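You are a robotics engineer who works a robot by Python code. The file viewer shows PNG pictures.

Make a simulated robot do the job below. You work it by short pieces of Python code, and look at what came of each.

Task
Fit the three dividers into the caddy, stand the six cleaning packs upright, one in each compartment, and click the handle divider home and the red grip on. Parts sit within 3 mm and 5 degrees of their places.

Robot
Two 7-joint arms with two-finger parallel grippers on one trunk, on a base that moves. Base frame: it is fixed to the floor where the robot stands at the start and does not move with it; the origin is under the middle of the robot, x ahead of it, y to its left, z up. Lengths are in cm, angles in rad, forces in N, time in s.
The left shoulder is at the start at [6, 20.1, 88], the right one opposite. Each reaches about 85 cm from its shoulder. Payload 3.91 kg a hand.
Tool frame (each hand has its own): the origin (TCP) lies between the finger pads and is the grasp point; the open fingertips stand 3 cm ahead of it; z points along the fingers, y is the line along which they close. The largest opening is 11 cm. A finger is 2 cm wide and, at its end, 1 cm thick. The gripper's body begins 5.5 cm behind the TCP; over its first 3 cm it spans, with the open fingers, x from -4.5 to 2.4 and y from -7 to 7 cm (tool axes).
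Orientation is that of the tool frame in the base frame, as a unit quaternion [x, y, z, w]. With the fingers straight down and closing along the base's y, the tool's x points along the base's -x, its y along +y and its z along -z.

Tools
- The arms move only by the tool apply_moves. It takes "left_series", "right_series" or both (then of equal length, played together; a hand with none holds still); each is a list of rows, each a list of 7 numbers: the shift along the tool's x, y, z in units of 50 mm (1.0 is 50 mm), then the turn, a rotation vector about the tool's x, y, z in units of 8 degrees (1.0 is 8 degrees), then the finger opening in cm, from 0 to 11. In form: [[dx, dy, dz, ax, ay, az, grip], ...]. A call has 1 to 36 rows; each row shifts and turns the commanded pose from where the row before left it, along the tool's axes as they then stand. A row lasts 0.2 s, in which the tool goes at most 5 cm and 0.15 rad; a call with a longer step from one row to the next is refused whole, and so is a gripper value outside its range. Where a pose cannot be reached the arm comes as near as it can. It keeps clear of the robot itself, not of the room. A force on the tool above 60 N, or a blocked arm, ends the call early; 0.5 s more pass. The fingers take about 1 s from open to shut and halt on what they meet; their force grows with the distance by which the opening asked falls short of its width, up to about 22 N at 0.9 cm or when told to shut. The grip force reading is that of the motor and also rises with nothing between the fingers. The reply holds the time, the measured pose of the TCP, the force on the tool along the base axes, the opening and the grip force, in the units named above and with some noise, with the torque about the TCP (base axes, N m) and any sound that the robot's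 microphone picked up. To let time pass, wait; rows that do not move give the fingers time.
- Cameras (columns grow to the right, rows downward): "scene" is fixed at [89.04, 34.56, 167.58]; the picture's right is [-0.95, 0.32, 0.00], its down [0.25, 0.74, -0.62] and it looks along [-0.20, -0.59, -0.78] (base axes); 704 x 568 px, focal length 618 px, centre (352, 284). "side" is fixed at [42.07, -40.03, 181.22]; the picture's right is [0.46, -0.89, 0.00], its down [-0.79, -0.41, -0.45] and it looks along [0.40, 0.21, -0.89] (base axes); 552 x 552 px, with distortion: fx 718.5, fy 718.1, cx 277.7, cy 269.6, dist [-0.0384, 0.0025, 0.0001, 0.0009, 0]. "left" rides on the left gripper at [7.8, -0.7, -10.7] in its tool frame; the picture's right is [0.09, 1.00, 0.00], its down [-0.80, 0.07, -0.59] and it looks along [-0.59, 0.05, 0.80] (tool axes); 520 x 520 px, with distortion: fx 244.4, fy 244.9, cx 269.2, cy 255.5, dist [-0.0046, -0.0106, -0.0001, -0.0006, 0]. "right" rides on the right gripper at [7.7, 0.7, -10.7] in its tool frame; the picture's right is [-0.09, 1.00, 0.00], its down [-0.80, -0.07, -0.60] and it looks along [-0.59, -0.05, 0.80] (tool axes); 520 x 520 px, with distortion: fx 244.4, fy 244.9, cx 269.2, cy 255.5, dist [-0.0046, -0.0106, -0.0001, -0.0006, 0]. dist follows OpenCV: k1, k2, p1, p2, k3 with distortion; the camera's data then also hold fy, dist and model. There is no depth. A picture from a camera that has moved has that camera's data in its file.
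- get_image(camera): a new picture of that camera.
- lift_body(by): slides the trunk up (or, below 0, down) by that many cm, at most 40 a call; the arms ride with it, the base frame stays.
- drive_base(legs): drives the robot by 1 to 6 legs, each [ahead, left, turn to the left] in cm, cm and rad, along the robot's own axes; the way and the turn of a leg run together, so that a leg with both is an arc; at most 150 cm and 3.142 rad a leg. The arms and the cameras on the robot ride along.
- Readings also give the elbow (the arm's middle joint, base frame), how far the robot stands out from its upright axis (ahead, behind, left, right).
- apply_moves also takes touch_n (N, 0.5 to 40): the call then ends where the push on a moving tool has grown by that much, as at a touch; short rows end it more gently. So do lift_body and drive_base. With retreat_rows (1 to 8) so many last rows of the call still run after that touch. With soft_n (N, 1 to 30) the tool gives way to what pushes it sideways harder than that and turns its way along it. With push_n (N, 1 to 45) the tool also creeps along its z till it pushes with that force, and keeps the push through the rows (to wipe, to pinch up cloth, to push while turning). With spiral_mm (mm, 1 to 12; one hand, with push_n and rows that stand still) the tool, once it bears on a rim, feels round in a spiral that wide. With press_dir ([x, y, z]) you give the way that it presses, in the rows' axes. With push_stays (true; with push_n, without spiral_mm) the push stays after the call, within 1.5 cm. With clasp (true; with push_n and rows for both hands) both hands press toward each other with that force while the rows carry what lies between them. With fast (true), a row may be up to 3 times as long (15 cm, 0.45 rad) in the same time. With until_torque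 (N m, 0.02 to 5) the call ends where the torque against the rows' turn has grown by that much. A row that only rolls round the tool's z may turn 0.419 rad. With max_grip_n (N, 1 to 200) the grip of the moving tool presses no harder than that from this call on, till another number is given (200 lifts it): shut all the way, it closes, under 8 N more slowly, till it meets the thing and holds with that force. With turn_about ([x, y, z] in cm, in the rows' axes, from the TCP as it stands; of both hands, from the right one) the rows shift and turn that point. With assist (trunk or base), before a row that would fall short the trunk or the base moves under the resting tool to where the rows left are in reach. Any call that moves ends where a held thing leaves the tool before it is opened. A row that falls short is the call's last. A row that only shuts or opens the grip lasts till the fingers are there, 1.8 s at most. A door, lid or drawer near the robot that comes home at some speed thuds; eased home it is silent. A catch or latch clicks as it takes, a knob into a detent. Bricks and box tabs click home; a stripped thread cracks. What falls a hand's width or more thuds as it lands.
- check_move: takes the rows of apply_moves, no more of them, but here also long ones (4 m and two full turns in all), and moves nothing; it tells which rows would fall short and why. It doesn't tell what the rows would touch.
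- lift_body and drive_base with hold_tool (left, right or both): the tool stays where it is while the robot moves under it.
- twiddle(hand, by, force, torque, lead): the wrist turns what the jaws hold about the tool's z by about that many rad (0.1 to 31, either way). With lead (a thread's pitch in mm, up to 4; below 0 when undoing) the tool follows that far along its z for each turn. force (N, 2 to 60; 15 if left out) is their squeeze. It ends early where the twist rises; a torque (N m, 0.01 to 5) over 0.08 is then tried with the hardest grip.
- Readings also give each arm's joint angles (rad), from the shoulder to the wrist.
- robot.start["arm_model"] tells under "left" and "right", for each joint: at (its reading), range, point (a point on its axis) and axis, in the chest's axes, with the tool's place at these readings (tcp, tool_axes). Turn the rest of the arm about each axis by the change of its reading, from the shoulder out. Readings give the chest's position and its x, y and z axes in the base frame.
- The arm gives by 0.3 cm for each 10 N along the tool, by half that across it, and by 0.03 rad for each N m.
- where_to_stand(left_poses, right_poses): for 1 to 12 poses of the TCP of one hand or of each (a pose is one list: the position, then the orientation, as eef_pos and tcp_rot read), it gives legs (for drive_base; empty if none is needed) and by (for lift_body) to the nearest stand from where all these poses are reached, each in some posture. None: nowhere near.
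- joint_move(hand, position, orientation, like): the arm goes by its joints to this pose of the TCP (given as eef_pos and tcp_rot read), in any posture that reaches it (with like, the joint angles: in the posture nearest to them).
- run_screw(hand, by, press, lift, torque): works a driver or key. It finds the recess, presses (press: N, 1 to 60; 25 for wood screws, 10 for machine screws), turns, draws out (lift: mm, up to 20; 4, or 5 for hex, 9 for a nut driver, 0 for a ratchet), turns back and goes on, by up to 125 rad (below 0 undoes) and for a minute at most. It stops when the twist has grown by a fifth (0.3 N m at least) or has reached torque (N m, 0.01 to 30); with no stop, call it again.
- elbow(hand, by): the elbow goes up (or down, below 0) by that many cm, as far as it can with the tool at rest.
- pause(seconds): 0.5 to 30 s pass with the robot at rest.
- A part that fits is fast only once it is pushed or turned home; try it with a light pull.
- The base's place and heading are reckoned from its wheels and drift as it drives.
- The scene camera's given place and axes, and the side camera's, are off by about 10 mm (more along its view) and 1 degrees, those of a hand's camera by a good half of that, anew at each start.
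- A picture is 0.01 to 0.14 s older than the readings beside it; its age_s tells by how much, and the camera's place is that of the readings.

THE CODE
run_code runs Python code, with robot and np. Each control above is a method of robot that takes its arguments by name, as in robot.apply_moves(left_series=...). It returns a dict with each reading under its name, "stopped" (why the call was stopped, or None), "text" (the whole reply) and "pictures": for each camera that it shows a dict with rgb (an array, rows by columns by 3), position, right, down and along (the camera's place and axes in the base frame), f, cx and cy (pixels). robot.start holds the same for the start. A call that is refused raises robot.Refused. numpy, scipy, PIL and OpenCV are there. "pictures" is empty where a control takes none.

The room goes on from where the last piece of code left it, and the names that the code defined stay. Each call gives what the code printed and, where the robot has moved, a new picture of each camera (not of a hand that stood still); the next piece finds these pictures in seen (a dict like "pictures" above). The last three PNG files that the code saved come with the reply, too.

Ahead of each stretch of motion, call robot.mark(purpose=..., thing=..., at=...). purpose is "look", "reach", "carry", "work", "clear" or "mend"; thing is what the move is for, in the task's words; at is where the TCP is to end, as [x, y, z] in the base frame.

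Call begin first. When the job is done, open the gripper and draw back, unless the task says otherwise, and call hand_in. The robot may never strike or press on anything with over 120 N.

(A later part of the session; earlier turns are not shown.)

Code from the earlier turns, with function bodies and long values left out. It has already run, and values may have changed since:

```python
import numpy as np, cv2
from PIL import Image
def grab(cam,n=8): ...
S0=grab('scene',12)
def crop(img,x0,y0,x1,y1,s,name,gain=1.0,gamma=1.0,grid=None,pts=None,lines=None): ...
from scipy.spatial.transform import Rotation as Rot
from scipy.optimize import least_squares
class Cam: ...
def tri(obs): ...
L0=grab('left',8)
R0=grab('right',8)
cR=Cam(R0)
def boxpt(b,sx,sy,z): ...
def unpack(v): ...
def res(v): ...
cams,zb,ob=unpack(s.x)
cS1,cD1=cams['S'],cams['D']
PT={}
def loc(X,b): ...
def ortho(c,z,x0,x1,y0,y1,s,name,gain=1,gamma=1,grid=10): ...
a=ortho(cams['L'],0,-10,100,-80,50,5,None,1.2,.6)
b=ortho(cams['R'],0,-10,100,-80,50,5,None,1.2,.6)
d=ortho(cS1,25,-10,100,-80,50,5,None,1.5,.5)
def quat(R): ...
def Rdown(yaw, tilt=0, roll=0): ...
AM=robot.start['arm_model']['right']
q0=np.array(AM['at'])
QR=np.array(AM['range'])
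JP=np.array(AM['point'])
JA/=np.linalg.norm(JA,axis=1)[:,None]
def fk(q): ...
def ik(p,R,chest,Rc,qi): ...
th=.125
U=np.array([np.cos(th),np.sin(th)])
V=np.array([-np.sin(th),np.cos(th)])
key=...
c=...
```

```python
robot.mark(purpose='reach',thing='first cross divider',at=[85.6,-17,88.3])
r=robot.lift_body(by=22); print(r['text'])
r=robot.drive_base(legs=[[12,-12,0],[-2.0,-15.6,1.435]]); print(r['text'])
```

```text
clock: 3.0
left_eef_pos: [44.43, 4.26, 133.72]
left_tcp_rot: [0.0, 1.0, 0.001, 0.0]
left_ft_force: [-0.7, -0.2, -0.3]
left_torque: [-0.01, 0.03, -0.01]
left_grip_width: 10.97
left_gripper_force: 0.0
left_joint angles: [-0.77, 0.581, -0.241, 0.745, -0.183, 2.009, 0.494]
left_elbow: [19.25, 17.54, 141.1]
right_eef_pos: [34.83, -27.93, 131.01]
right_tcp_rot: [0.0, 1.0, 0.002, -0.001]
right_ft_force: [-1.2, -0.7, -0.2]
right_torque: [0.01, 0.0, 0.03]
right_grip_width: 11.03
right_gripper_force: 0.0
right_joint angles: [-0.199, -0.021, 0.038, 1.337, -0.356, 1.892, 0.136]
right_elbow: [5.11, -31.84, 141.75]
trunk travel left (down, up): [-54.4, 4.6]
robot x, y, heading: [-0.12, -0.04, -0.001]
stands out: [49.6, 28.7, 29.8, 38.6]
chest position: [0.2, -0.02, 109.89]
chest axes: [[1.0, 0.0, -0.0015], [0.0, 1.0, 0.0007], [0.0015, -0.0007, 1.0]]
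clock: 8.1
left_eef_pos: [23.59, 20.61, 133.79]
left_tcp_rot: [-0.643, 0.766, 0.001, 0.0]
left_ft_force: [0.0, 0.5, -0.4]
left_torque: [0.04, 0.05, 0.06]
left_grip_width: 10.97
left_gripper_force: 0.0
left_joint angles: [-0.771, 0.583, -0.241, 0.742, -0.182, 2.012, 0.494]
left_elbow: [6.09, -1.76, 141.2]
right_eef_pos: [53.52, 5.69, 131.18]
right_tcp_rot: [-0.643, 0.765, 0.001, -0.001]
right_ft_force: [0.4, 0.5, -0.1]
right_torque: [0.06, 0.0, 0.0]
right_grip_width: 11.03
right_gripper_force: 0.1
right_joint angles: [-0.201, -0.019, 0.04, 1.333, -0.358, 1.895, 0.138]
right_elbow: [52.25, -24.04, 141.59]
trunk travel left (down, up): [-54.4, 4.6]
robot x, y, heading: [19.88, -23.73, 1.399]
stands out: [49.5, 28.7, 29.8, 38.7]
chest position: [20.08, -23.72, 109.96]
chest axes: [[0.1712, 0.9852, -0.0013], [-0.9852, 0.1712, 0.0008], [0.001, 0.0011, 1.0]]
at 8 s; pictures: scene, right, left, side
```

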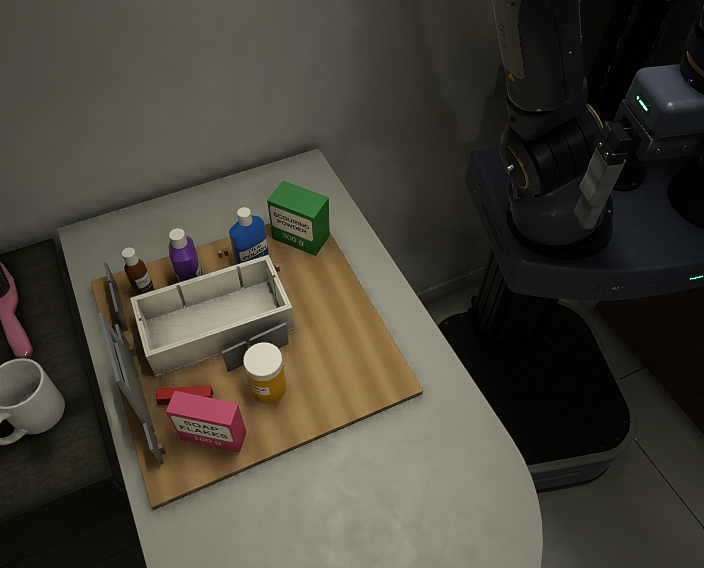

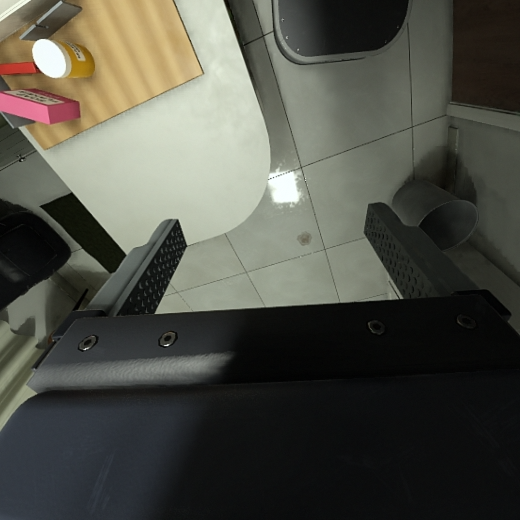

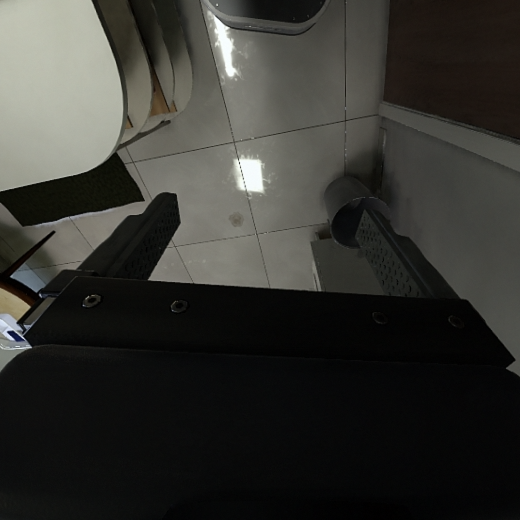

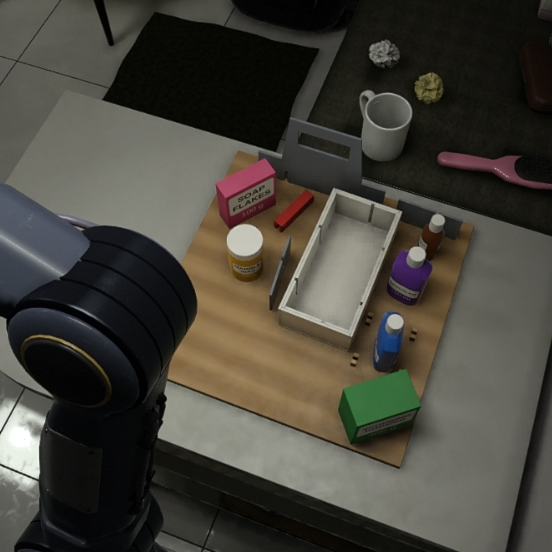

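```python
c=Cam(seen['right']); cl=Cam(seen['left'])
for uv,(sx,sy) in [((203,72),(-1,1)),((44,149),(1,1))]: print(c.atz(uv,zb),boxpt(ob['board'],sx,sy,zb))
bx=np.array([19.88,-23.73]); h=1.399
def rob(X): d=X[:2]-bx; return np.array([d@[np.cos(h),np.sin(h)],d@[-np.sin(h),np.cos(h)]])
for uv in [(273,5),(274,35),(285,58),(320,64),(410,10)]: print(uv,[rob(c.atz(uv,z)) for z in (5,20,25)])
for uv in [(248,60),(262,100),(244,60)]: print(uv,[c.atz(uv,z)[:2]@U for z in (0,20,zb-.6)])
for uv in [(440,326),(460,313),(585,312),(633,425),(575,462),(575,487)]: print(uv,[rob(cS1.atz(uv,z)) for z in (5,20,25)])
for uv in [(183,30),(166,30),(139,30),(104,30)]: print(uv,[round(cl.atz(uv,z)[:2]@U,1) for z in (0,10,20,40,60,zb-.6)])
crop(seen['right']['rgb'],150,0,450,200,4,'a.png',1.5,0.6,grid=20)
crop(seen['scene']['rgb'],400,200,704,520,3,'b.png',3,0.6,grid=20)
```

```text
[63.813 -5.885 81.276] [62.985 -3.616 81.276]
[105.864  -2.499  81.276] [104.599   1.447  81.276]
(273, 5) [array([  3.626, -23.453]), array([  6.188, -23.875]), array([  7.042, -24.016])]
(274, 35) [array([ 12.953, -23.796]), array([ 14.491, -24.181]), array([ 15.004, -24.309])]
(285, 58) [array([ 21.066, -19.608]), array([ 21.713, -20.452]), array([ 21.929, -20.734])]
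(320, 64) [array([24.488, -4.263]), array([24.76 , -6.792]), array([24.85 , -7.635])]
(410, 10) [array([ 9.18 , 31.997]), array([11.132, 25.489]), array([11.782, 23.319])]
(248, 60) [np.float64(57.212633511213525), np.float64(56.30181962621412), np.float64(53.53861324499169)]
(262, 100) [np.float64(57.425577500969226), np.float64(56.4847016424037), np.float64(53.63029393173497)]
(244, 60) [np.float64(58.89948135638934), np.float64(57.750529849426805), np.float64(54.264866984552846)]
(440, 326) [array([-30.532, -12.535]), array([-21.339, -16.715]), array([-18.275, -18.108])]
(460, 313) [array([-34.467,  -5.13 ]), array([-24.909,  -9.998]), array([-21.723, -11.621])]
(585, 312) [array([-29.585,  34.534]), array([-20.481,  25.981]), array([-17.446,  23.13 ])]
(633, 425) [array([ 8.984, 33.881]), array([14.506, 25.389]), array([16.346, 22.558])]
(575, 462) [array([16.985, 13.785]), array([21.763,  7.159]), array([23.356,  4.951])]
(575, 487) [array([23.48 , 11.356]), array([27.655,  4.956]), array([29.046,  2.823])]
(183, 30) [np.float64(57.7), np.float64(55.4), np.float64(53.1), np.float64(48.5), np.float64(43.8), np.float64(39.1)]
(166, 30) [np.float64(65.1), np.float64(62.2), np.float64(59.4), np.float64(53.8), np.float64(48.1), np.float64(42.3)]
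(139, 30) [np.float64(76.8), np.float64(73.1), np.float64(69.5), np.float64(62.2), np.float64(55.0), np.float64(47.5)]
(104, 30) [np.float64(92.0), np.float64(87.3), np.float64(82.7), np.float64(73.3), np.float64(63.9), np.float64(54.2)]
at 8 s; pictures: a.png, b.png
```

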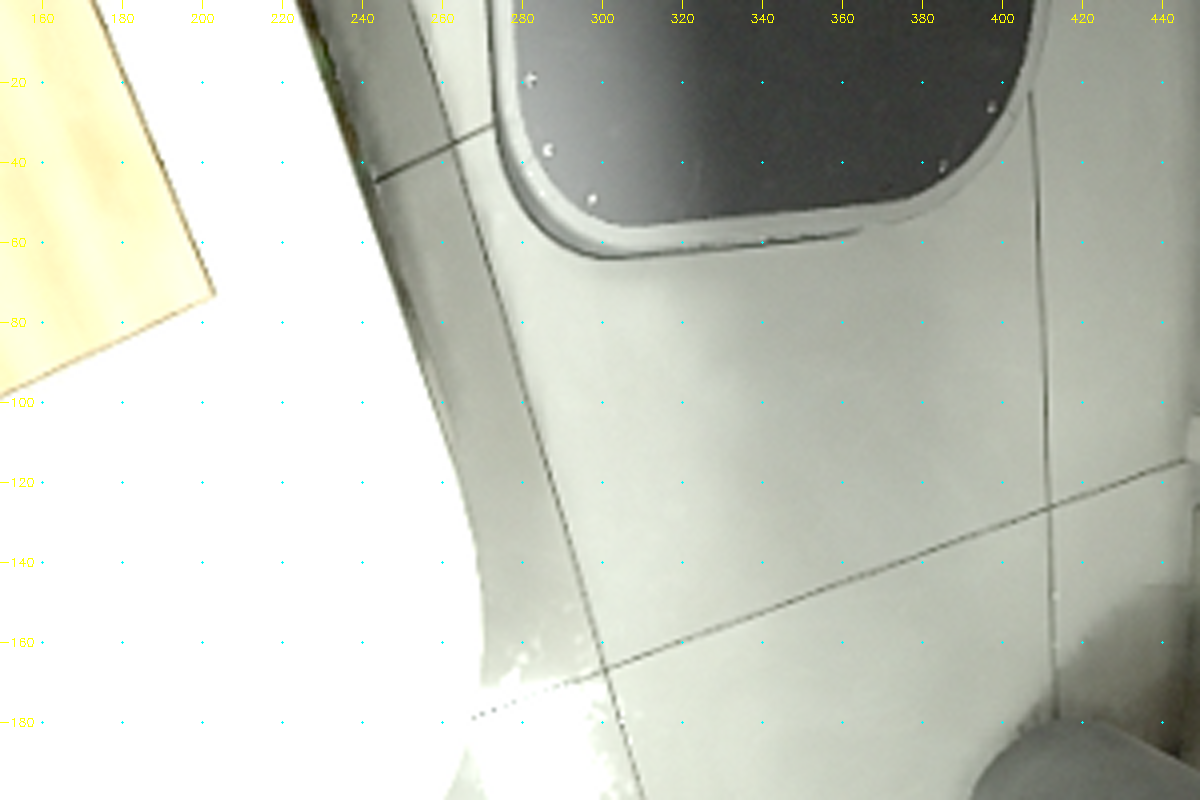

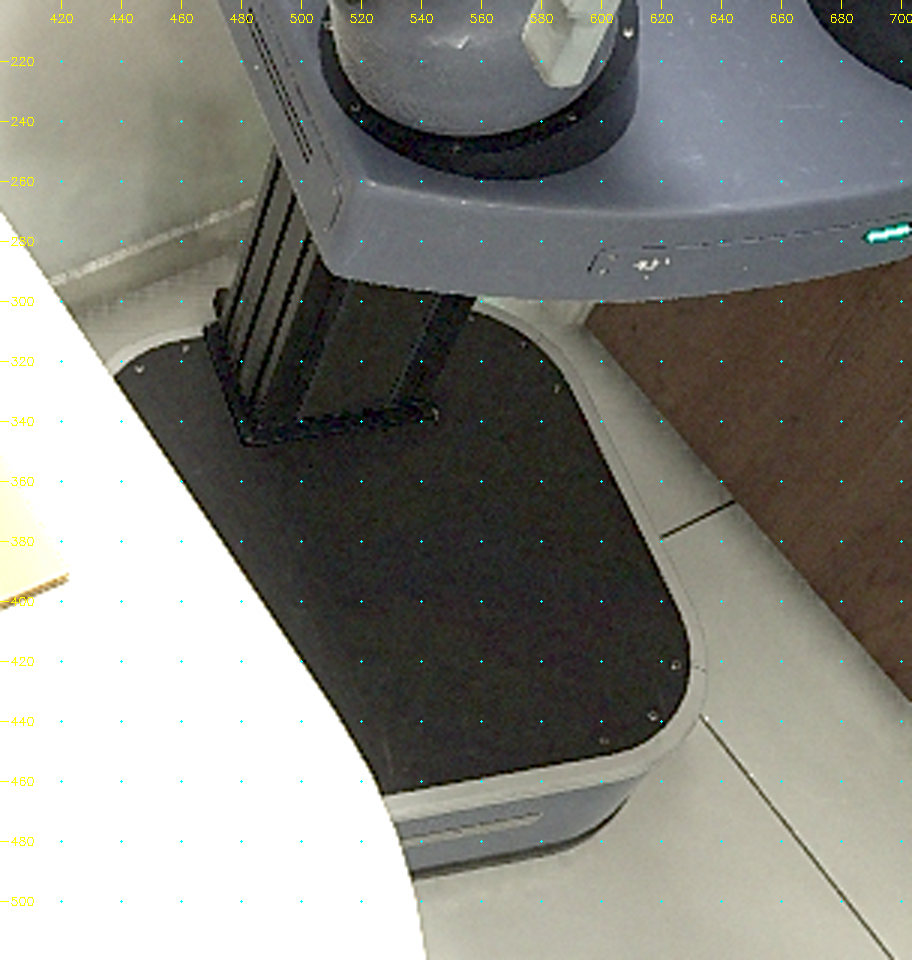

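```python
from scipy.interpolate import PchipInterpolator
from scipy.ndimage import gaussian_filter1d
from scipy.spatial.transform import Slerp
ST={}
def upd(r,show=True):
    ST['r']=r; ST['p']=np.array(r['right_eef_pos'],float); ST['R']=Rot.from_quat(r['right_tcp_rot']).as_matrix()
    if show:
        print('t',r['clock'],'p',ST['p'],'ypr',np.round(ypr(ST['R']),4).tolist(),'F',r['right_ft_force'],'T',r['right_torque'],'w',r['right_grip_width'],'gf',r['right_gripper_force'],'stop:',r['stopped'])
        for ln in r['text'].split('\n'):
            if not ln.startswith(('clock','left_','right_eef','right_tcp','right_ft','right_torque','right_grip','right_joint','right_elbow','trunk travel','robot x','stands out','chest')): print('   >',ln)
    return r
def ypr(R):
    e=Rot.from_matrix(R@np.diag([-1.,1,-1])).as_euler('ZYX'); return np.array([e[0],-e[1],e[2]])
def plan(wps,v=3.5,w=0.12,p0=None,R0_=None,g0=None,blend=2.0,nmin=2):
    # wps: list of (pos,R,grip); polyline with rounded corners, eased ends
    ps=[ST['p'] if p0 is None else p0]+[np.array(a[0],float) for a in wps]
    Rs=[ST['R'] if R0_ is None else R0_]+[a[1] for a in wps]
    gs=[ST['g'] if g0 is None else g0]+[a[2] for a in wps]
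    d=[max(np.linalg.norm(ps[i+1]-ps[i])/v,Rot.from_matrix(Rs[i].T@Rs[i+1]).magnitude()/w,abs(gs[i+1]-gs[i])/2.0,1e-3) for i in range(len(wps))]
    s=np.r_[0,np.cumsum(d)]; S=s[-1]; N=2000; ss=np.linspace(0,S,N)
    Pd=np.stack([np.interp(ss,s,[p[k] for p in ps]) for k in range(3)],1)
    Q=Slerp(s,Rot.from_matrix(np.array(Rs)))(np.clip(ss,0,S)).as_quat()
    for i in range(1,N):
        if Q[i]@Q[i-1]<0: Q[i]*=-1
    if len(wps)>1 and blend>0:
        sg=min(blend/v/S*N,N/8); m=int(4*sg)+1
        def sm(A):
            E=np.vstack([2*A[0]-A[m:0:-1],A,2*A[-1]-A[-2:-m-2:-1]]); return gaussian_filter1d(E,sg,axis=0)[m:-m]
        Pd=sm(Pd); Q=sm(Q)
    n=max(nmin,int(np.ceil(S+2)))
    wt=np.minimum(1,np.minimum(np.arange(n)+1,n-np.arange(n))/3.0); u=np.cumsum(wt)/wt.sum()*S
    out=[]
    for x in u:
        out.append((np.array([np.interp(x,ss,Pd[:,k]) for k in range(3)]),Rot.from_quat([np.interp(x,ss,Q[:,k]) for k in range(4)]).as_matrix(),float(np.interp(x,s,gs))))
    return [(ps[0],Rs[0],gs[0])]+out
def torows(tr):
    rows=[]
    for (p,R,_),(p2,R2,g) in zip(tr[:-1],tr[1:]):
        rows.append([float(x) for x in np.r_[R.T@(p2-p)/5,Rot.from_matrix(R.T@R2).as_rotvec()/np.radians(8),np.clip(g,0,11)]])
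    return rows
def go(wps,v=3.5,w=0.12,blend=2.0,still=0,check=True,**kw):
    tr=plan(wps,v,w,blend=blend); rows=torows(tr)+[[0,0,0,0,0,0,float(wps[-1][2])]]*still
    assert len(rows)<=36,len(rows)
    if check:
        t=robot.check_move(right_series=rows); ST['chk']=t
        print(len(rows),'rows; check:',t['text'][:300])
        if check=='only': return tr
    ST['g']=wps[-1][2]
    r=upd(robot.apply_moves(right_series=rows,**kw))
    print('   err',ST['p']-np.array(wps[-1][0]),Rot.from_matrix(ST['R']@wps[-1][1].T).as_rotvec(),'q',r['right_joint angles'],'chest',r['chest position'])
    return r
VW={}
def view(name,n=8,fixed=False):
    ps=[robot.get_image(camera='right')['pictures']['right'] for i in range(n)]
    q=dict(ps[0]); q['rgb']=np.mean([p['rgb'].astype(np.float32) for p in ps],0)
    for k in ('position','right','down','along'): q[k]=np.mean([p[k] for p in ps],0)
    c=Cam(q); c.tp=ST['p'].copy(); c.tR=ST['R'].copy(); c.w=ST['r']['right_grip_width']; c.sd=np.std([p['position'] for p in ps],0)
    if fixed: c.S=grab('scene',6)['rgb']; c.D=grab('side',6)['rgb']
    VW[name]=c; return c
ST['g']=11
robot.mark(purpose='reach',thing='first cross divider',at=[85.8,-20.2,88.3])
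r=upd(robot.drive_base(legs=[[-0.8,-7.5,0]])); print(r['robot x, y, heading'])
c=view('v0'); print(c.sd, c.tR.T@(c.pos-c.tp), c.R@c.tR)
tr=go([([71,-18,111],Rdown(0.3),6)],check='only'); print(ST['chk'])
```

```text
t 9.5 p [ 60.83   3.75 131.  ] ypr [1.3979, -0.0002, 0.0028] F [-0.6, 0.0, -0.3] T [0.01, 0.0, -0.01] w 11.03 gf 0.0 stop: None
[27.23, -25.65, 1.396]
[0. 0. 0.] [  7.838   0.835 -10.726] [[-0.087  0.996  0.   ]
 [-0.802 -0.07  -0.593]
 [-0.591 -0.052  0.805]]
12 rows; check: every row is in reach
{'stopped': None, 'text': 'every row is in reach', 'every row is in reach': '', 'pictures': {}}
at 10 s; pictures: scene, right, left, side
```

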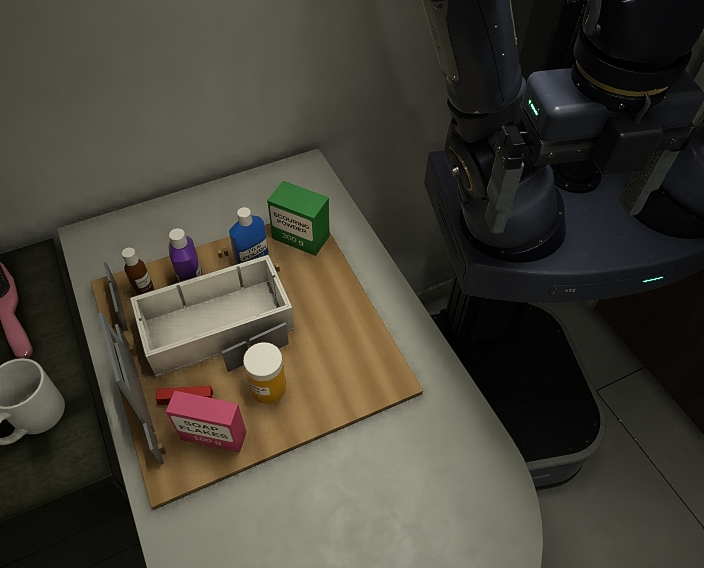

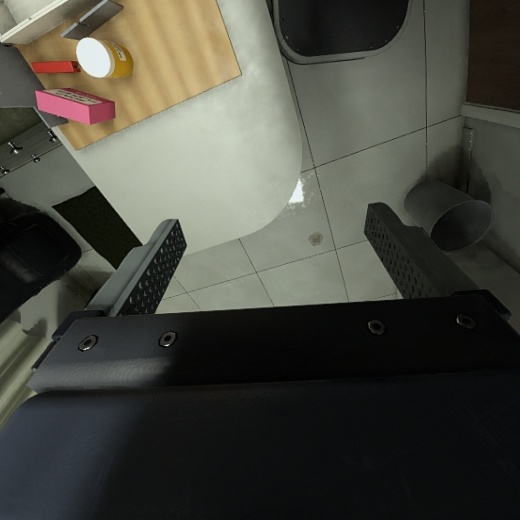

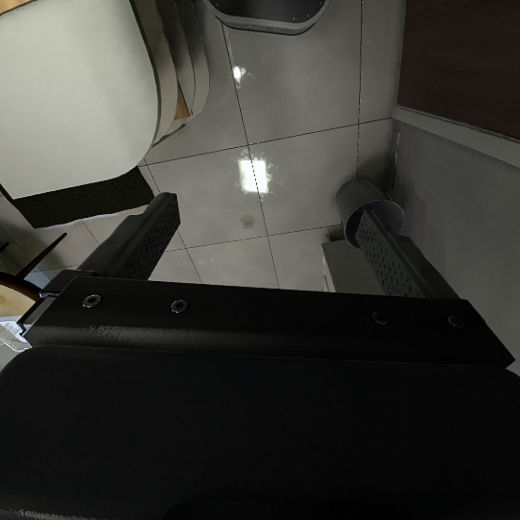

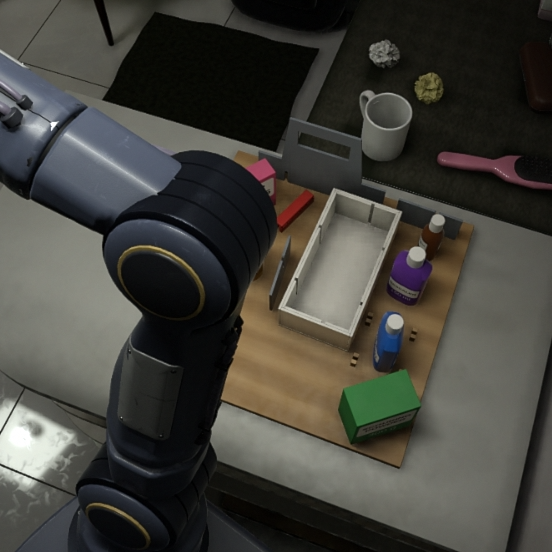

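```python
go([([82,-18.5,109],Rdown(0.22),9)])
c=view('v1',fixed=True); print(c.sd, c.tR.T@(c.pos-c.tp), c.R@c.tR)
crop(c.img,40,0,460,320,3,'a.png',1.0,0.9,grid=20)
```

```text
13 rows; check: every row is in reach
t 13.0 p [ 81.79 -18.47 109.17] ypr [0.2165, 0.0013, -0.0062] F [0.6, -0.2, -0.4] T [0.01, 0.03, -0.03] w 9.13 gf 0.1 stop: None
   > right joints allow a turn about the tool's z of: [2.793, -4.014]
   err [-0.21  0.03  0.17] [-0.006 -0.003 -0.004] q [0.283, -0.223, -0.714, 1.852, -0.368, 1.176, 0.269] chest [27.53, -25.78, 109.91]
[0. 0. 0.] [  7.782   0.471 -10.654] [[-0.086  0.996  0.002]
 [-0.8   -0.068 -0.596]
 [-0.593 -0.053  0.803]]
at 13 s; pictures: scene, right, side, a.png
```

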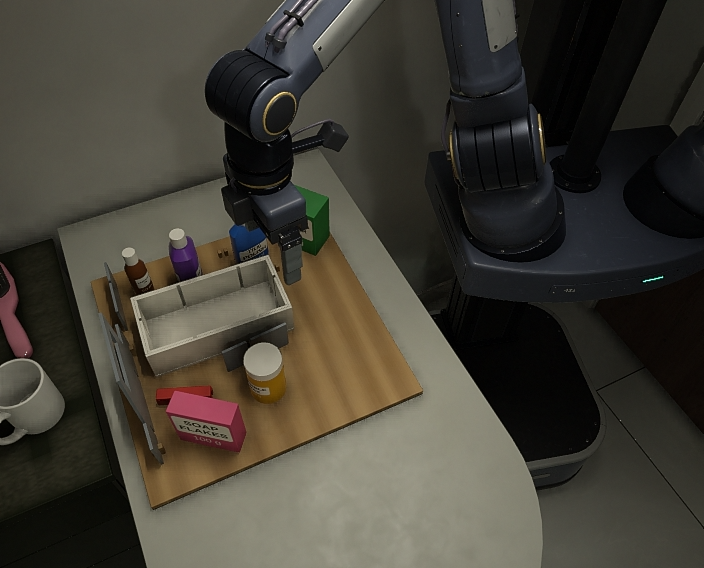

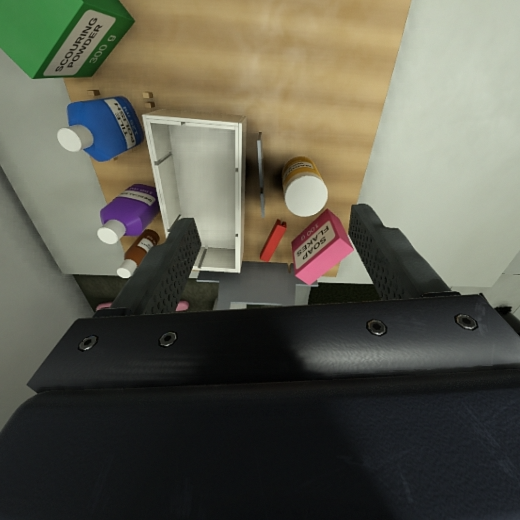

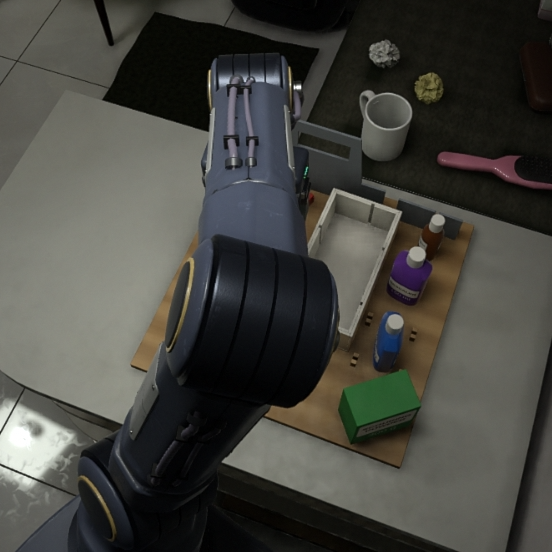

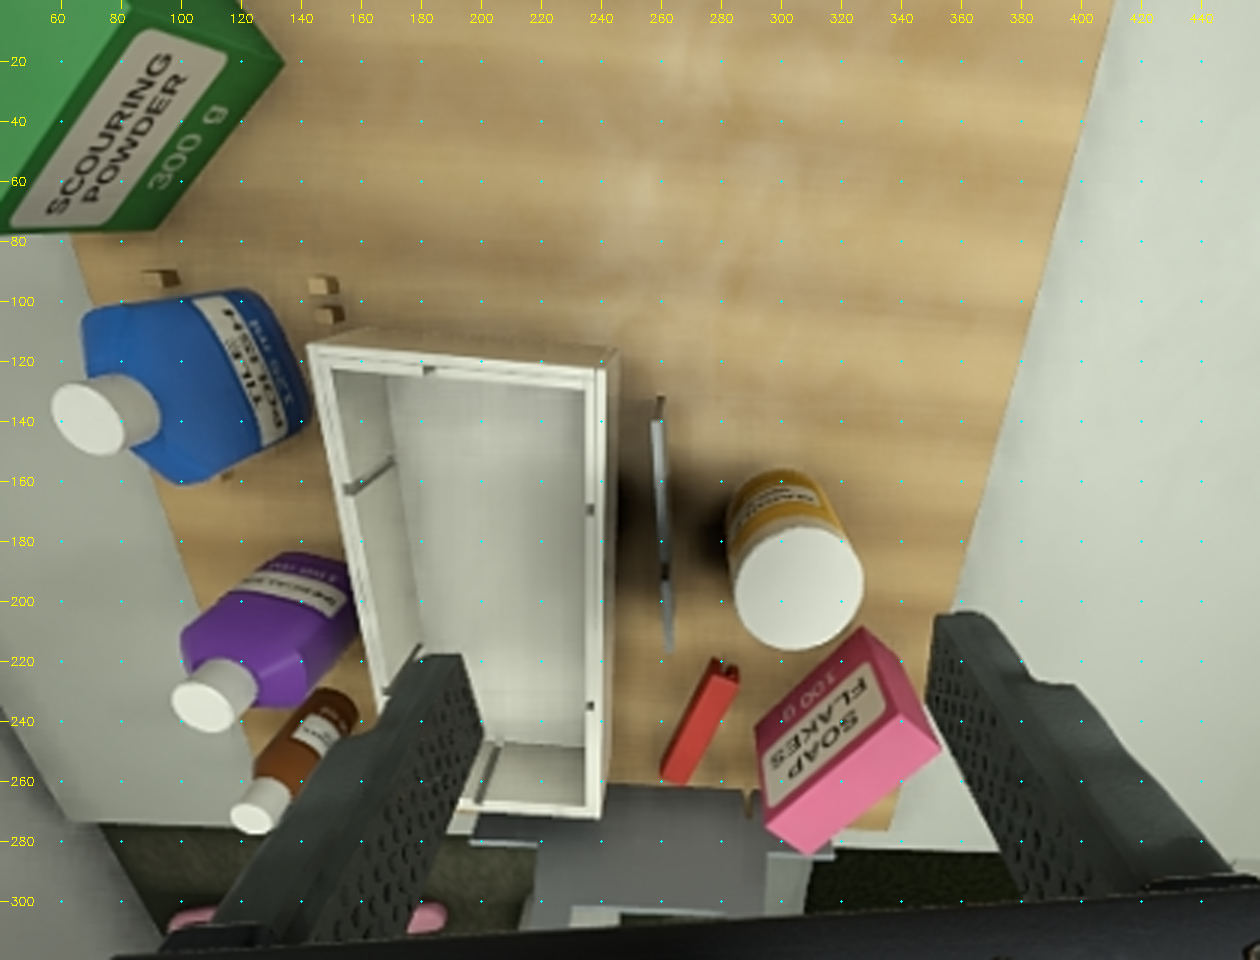

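```python
a5=np.radians(5); b5=np.arcsin(0.5945)
Rtc=np.array([[-np.sin(a5),np.cos(a5),0],[-np.cos(b5)*np.cos(a5),-np.cos(b5)*np.sin(a5),-np.sin(b5)],[-np.sin(b5)*np.cos(a5),-np.sin(b5)*np.sin(a5),np.cos(b5)]])
ptc=np.array([7.74,0.68,-10.72])
def tool_of(c):
    R=c.R.T@Rtc; return c.pos-R@ptc,R
for c in (cR,VW['v0'],VW['v1']):
    p,R=tool_of(c); print(p,np.round(ypr(R),4).tolist(), c.pos)
p0,Ra=tool_of(VW['v0']); p1,Rb=tool_of(VW['v1'])
pc=p0+Ra@VW['v0'].tR.T@(np.array([82,-18.5,109])-VW['v0'].tp); Rc_=Ra@VW['v0'].tR.T@Rdown(.22)
print('expected',pc,np.round(ypr(Rc_),4).tolist())
M=[(boxpt(ob['cad'],-1,-1,zb+6.2),(141.8,114.3)),(boxpt(ob['cad'],-1,1,zb+6.2),(241.7,122)),(boxpt(ob['cad'],1,1,zb+6.2),(240,272.3)),
(boxpt(ob['pnk'],1,-1,zb+9.32),(294.7,274.5)),(boxpt(ob['pnk'],1,1,zb+9.32),(308.7,284)),(boxpt(ob['pnk'],-1,1,zb+9.32),(353,247)),
(boxpt(ob['grn'],-1,1,zb),(134.3,20.5)),(boxpt(ob['grn'],1,1,zb),(92,76.3)),(boxpt(ob['board'],1,1,zb),(335.3,276)),
(PT['blue cap'],(68.7,139.3)),(PT['purple cap'],(107,234.7)),(PT['brown cap'],(124,271.5)),(PT['jar'],(305.7,195.5))]
ctr=np.array([90,-25,zb])
def T0(X,v): return Rot.from_euler('z',v[3]).apply(X-ctr)+ctr+v[:3]
s=least_squares(lambda v:np.concatenate([VW['v1'].proj(T0(X,v))-uv for X,uv in M]),np.zeros(4)); print(s.x,s.fun); v01=s.x
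for k in ('div1 far','div1 near'): print(T0(PT[k],v01))
print(VW['v0'].proj(T0(boxpt(ob['board'],-1,1,zb),v01)),VW['v0'].proj(T0(boxpt(ob['board'],1,1,zb),v01)))
crop(VW['v1'].img,135,100,335,290,6,'a.png',1.0,1.0,grid=10)
a=crop(VW['v1'].img,90,190,460,330,4,None,1.8,.6,grid=10);b=crop(VW['v0'].img,90,190,460,330,4,None,1.8,.6,grid=10)
Image.fromarray(np.vstack([a,b])).save('b.png')
crop(VW['v1'].S,195,40,365,300,5,'c.png',2.2,.6,grid=10)
```

```text
[ 34.788 -27.925 108.992] [-0.0002, -0.0011, -0.0013] [ 27.06 -27.23 119.72]
[ 60.658   3.66  130.992] [1.3978, -0.0021, 0.0029] [ 58.69  -3.83 141.73]
[ 81.812 -18.7   109.116] [0.2172, 0.0026, -0.0086] [ 74.06 -19.62 119.81]
expected [ 81.816 -18.633 109.025] [0.2199, -0.0008, -0.0017]
[-0.116 -2.757  0.453 -0.04 ] [ 0.441  0.016 -0.781  0.728 -0.409 -1.173  0.013 -0.294  0.23  -0.318  0.374  1.558 -0.417 -0.707 -1.124 -0.479  0.684 -0.181  0.327  0.224  1.036 -0.37
  0.473 -0.143 -0.611  0.651]
[ 90.997 -18.685  87.423]
[ 80.707 -20.405  87.372]
[241.789  75.476] [ 76.578 151.21 ]
at 13 s; pictures: a.png, b.png, c.png
```

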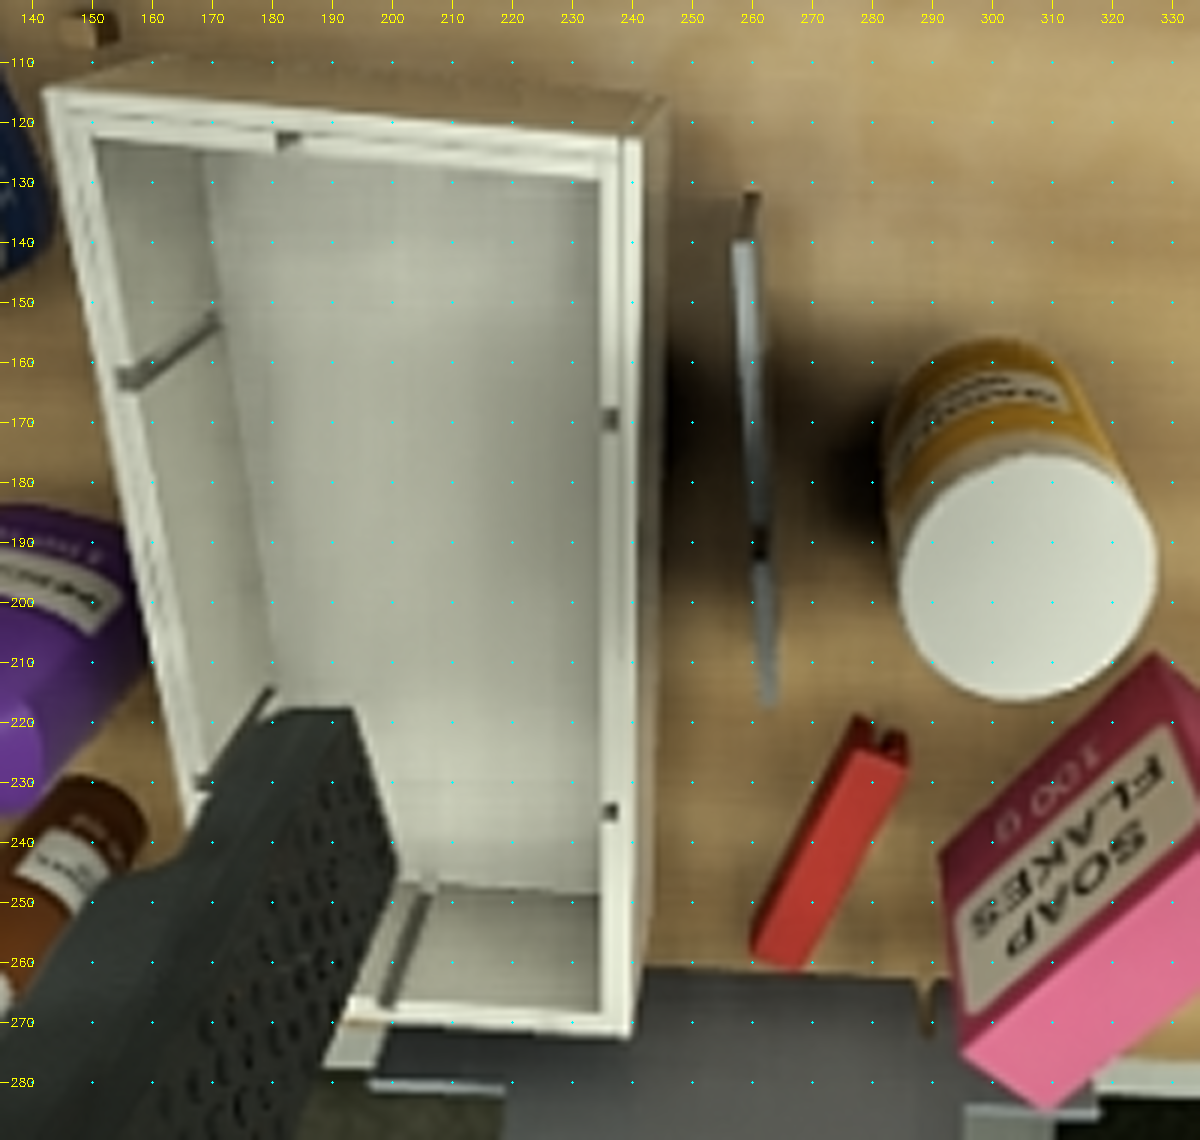

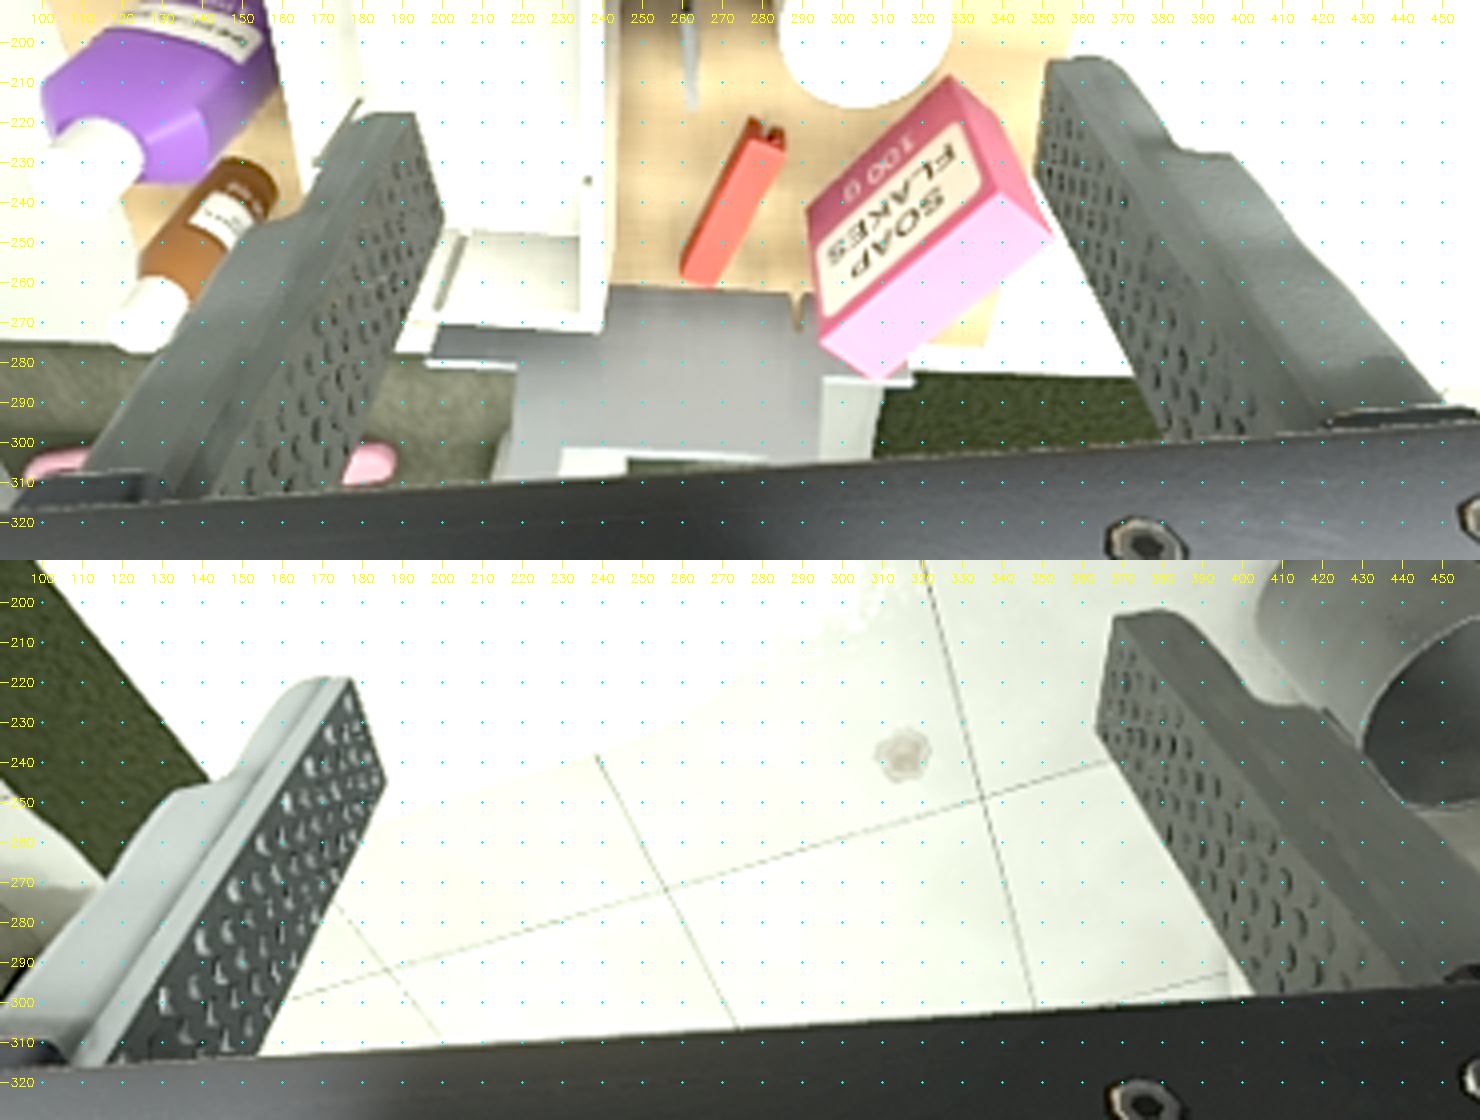

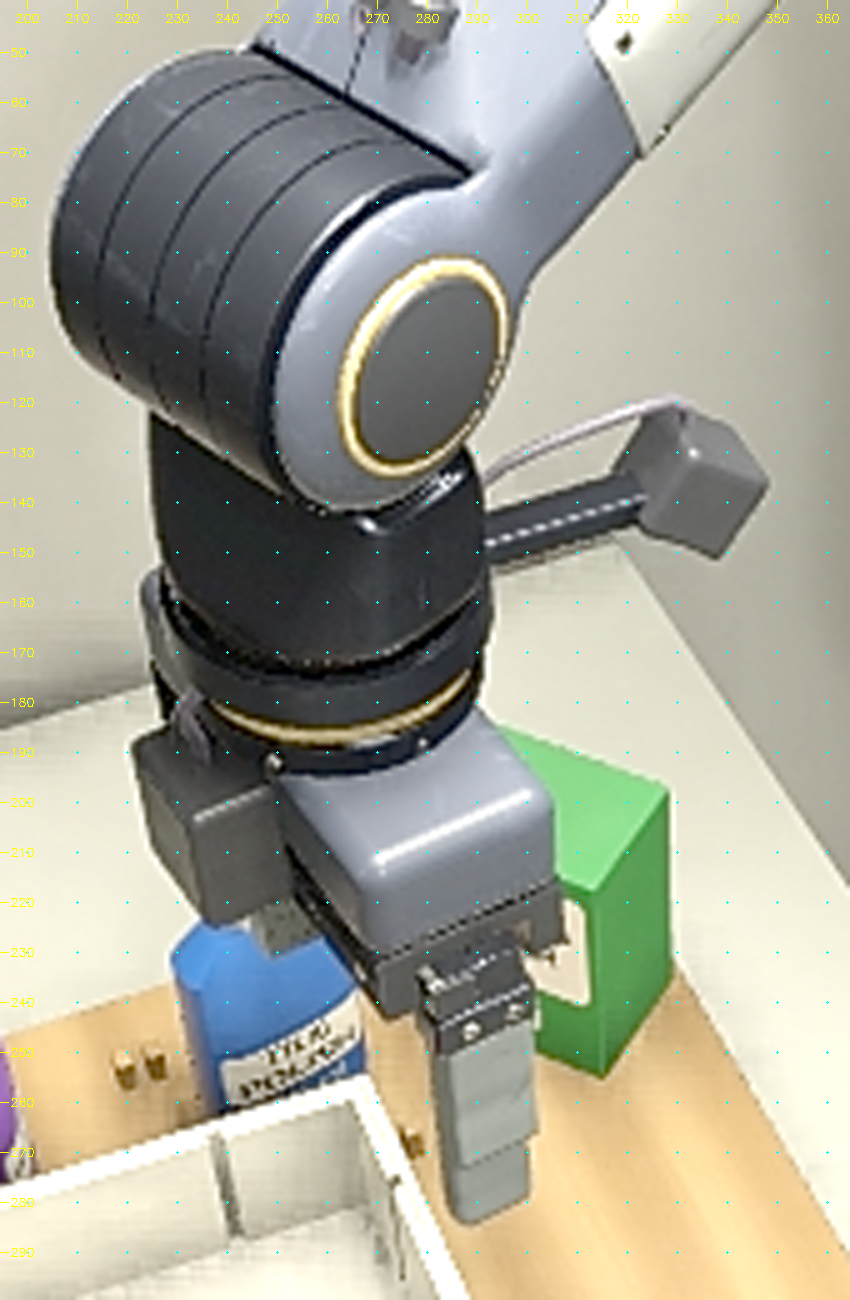

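```python
def upd(r,show=True):
    ST['r']=r
    pic=r['pictures'].get('right') if r.get('pictures') else None
    if pic is None: pic=robot.get_image(camera='right')['pictures']['right']
    ST['p'],ST['R']=tool_of(Cam(pic))
    pr=np.array(r['right_eef_pos'],float); Rr=Rot.from_quat(r['right_tcp_rot']).as_matrix()
    ST.setdefault('dlog',[]).append(np.r_[ST['R'].T@(pr-ST['p']),Rot.from_matrix(ST['R'].T@Rr).as_rotvec()])
    if show:
        print('t',r['clock'],'p',ST['p'],'(read',pr,') ypr',np.round(ypr(ST['R']),4).tolist(),'F',r['right_ft_force'],'T',r['right_torque'],'w',r['right_grip_width'],'gf',r['right_gripper_force'],'stop:',r['stopped'])
        for ln in r['text'].split('\n'):
            if not ln.startswith(('clock','left_','right_eef','right_tcp','right_ft_force:','right_torque:','right_grip','right_joint','right_elbow','trunk travel','robot x','stands out','chest','right joints allow')): print('   >',ln)
    return r
ST['p'],ST['R']=tool_of(VW['v1'])
for k in VW: VW[k].tp,VW[k].tR=tool_of(VW[k])
go([([85.65,-19.58,94.5],Rdown(0.166),2.2)])
c=view('v2',fixed=True)
crop(c.img,40,0,460,320,3,'a.png',1.0,0.9,grid=20)
```

```text
7 rows; check: every row is in reach
t 14.8 p [ 85.546 -19.481  94.411] (read [ 85.59 -19.47  94.49] ) ypr [0.1727, -0.0057, 0.0084] F [0.3, 0.4, 0.3] T [0.0, -0.01, 0.01] w 2.24 gf 0.1 stop: None
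   err [-0.104  0.099 -0.089] [0.007 0.007 0.007] q [0.545, 0.295, -0.862, 1.897, 0.234, 0.721, -0.272] chest [27.56, -25.75, 109.91]
at 15 s; pictures: scene, right, side, a.png
```

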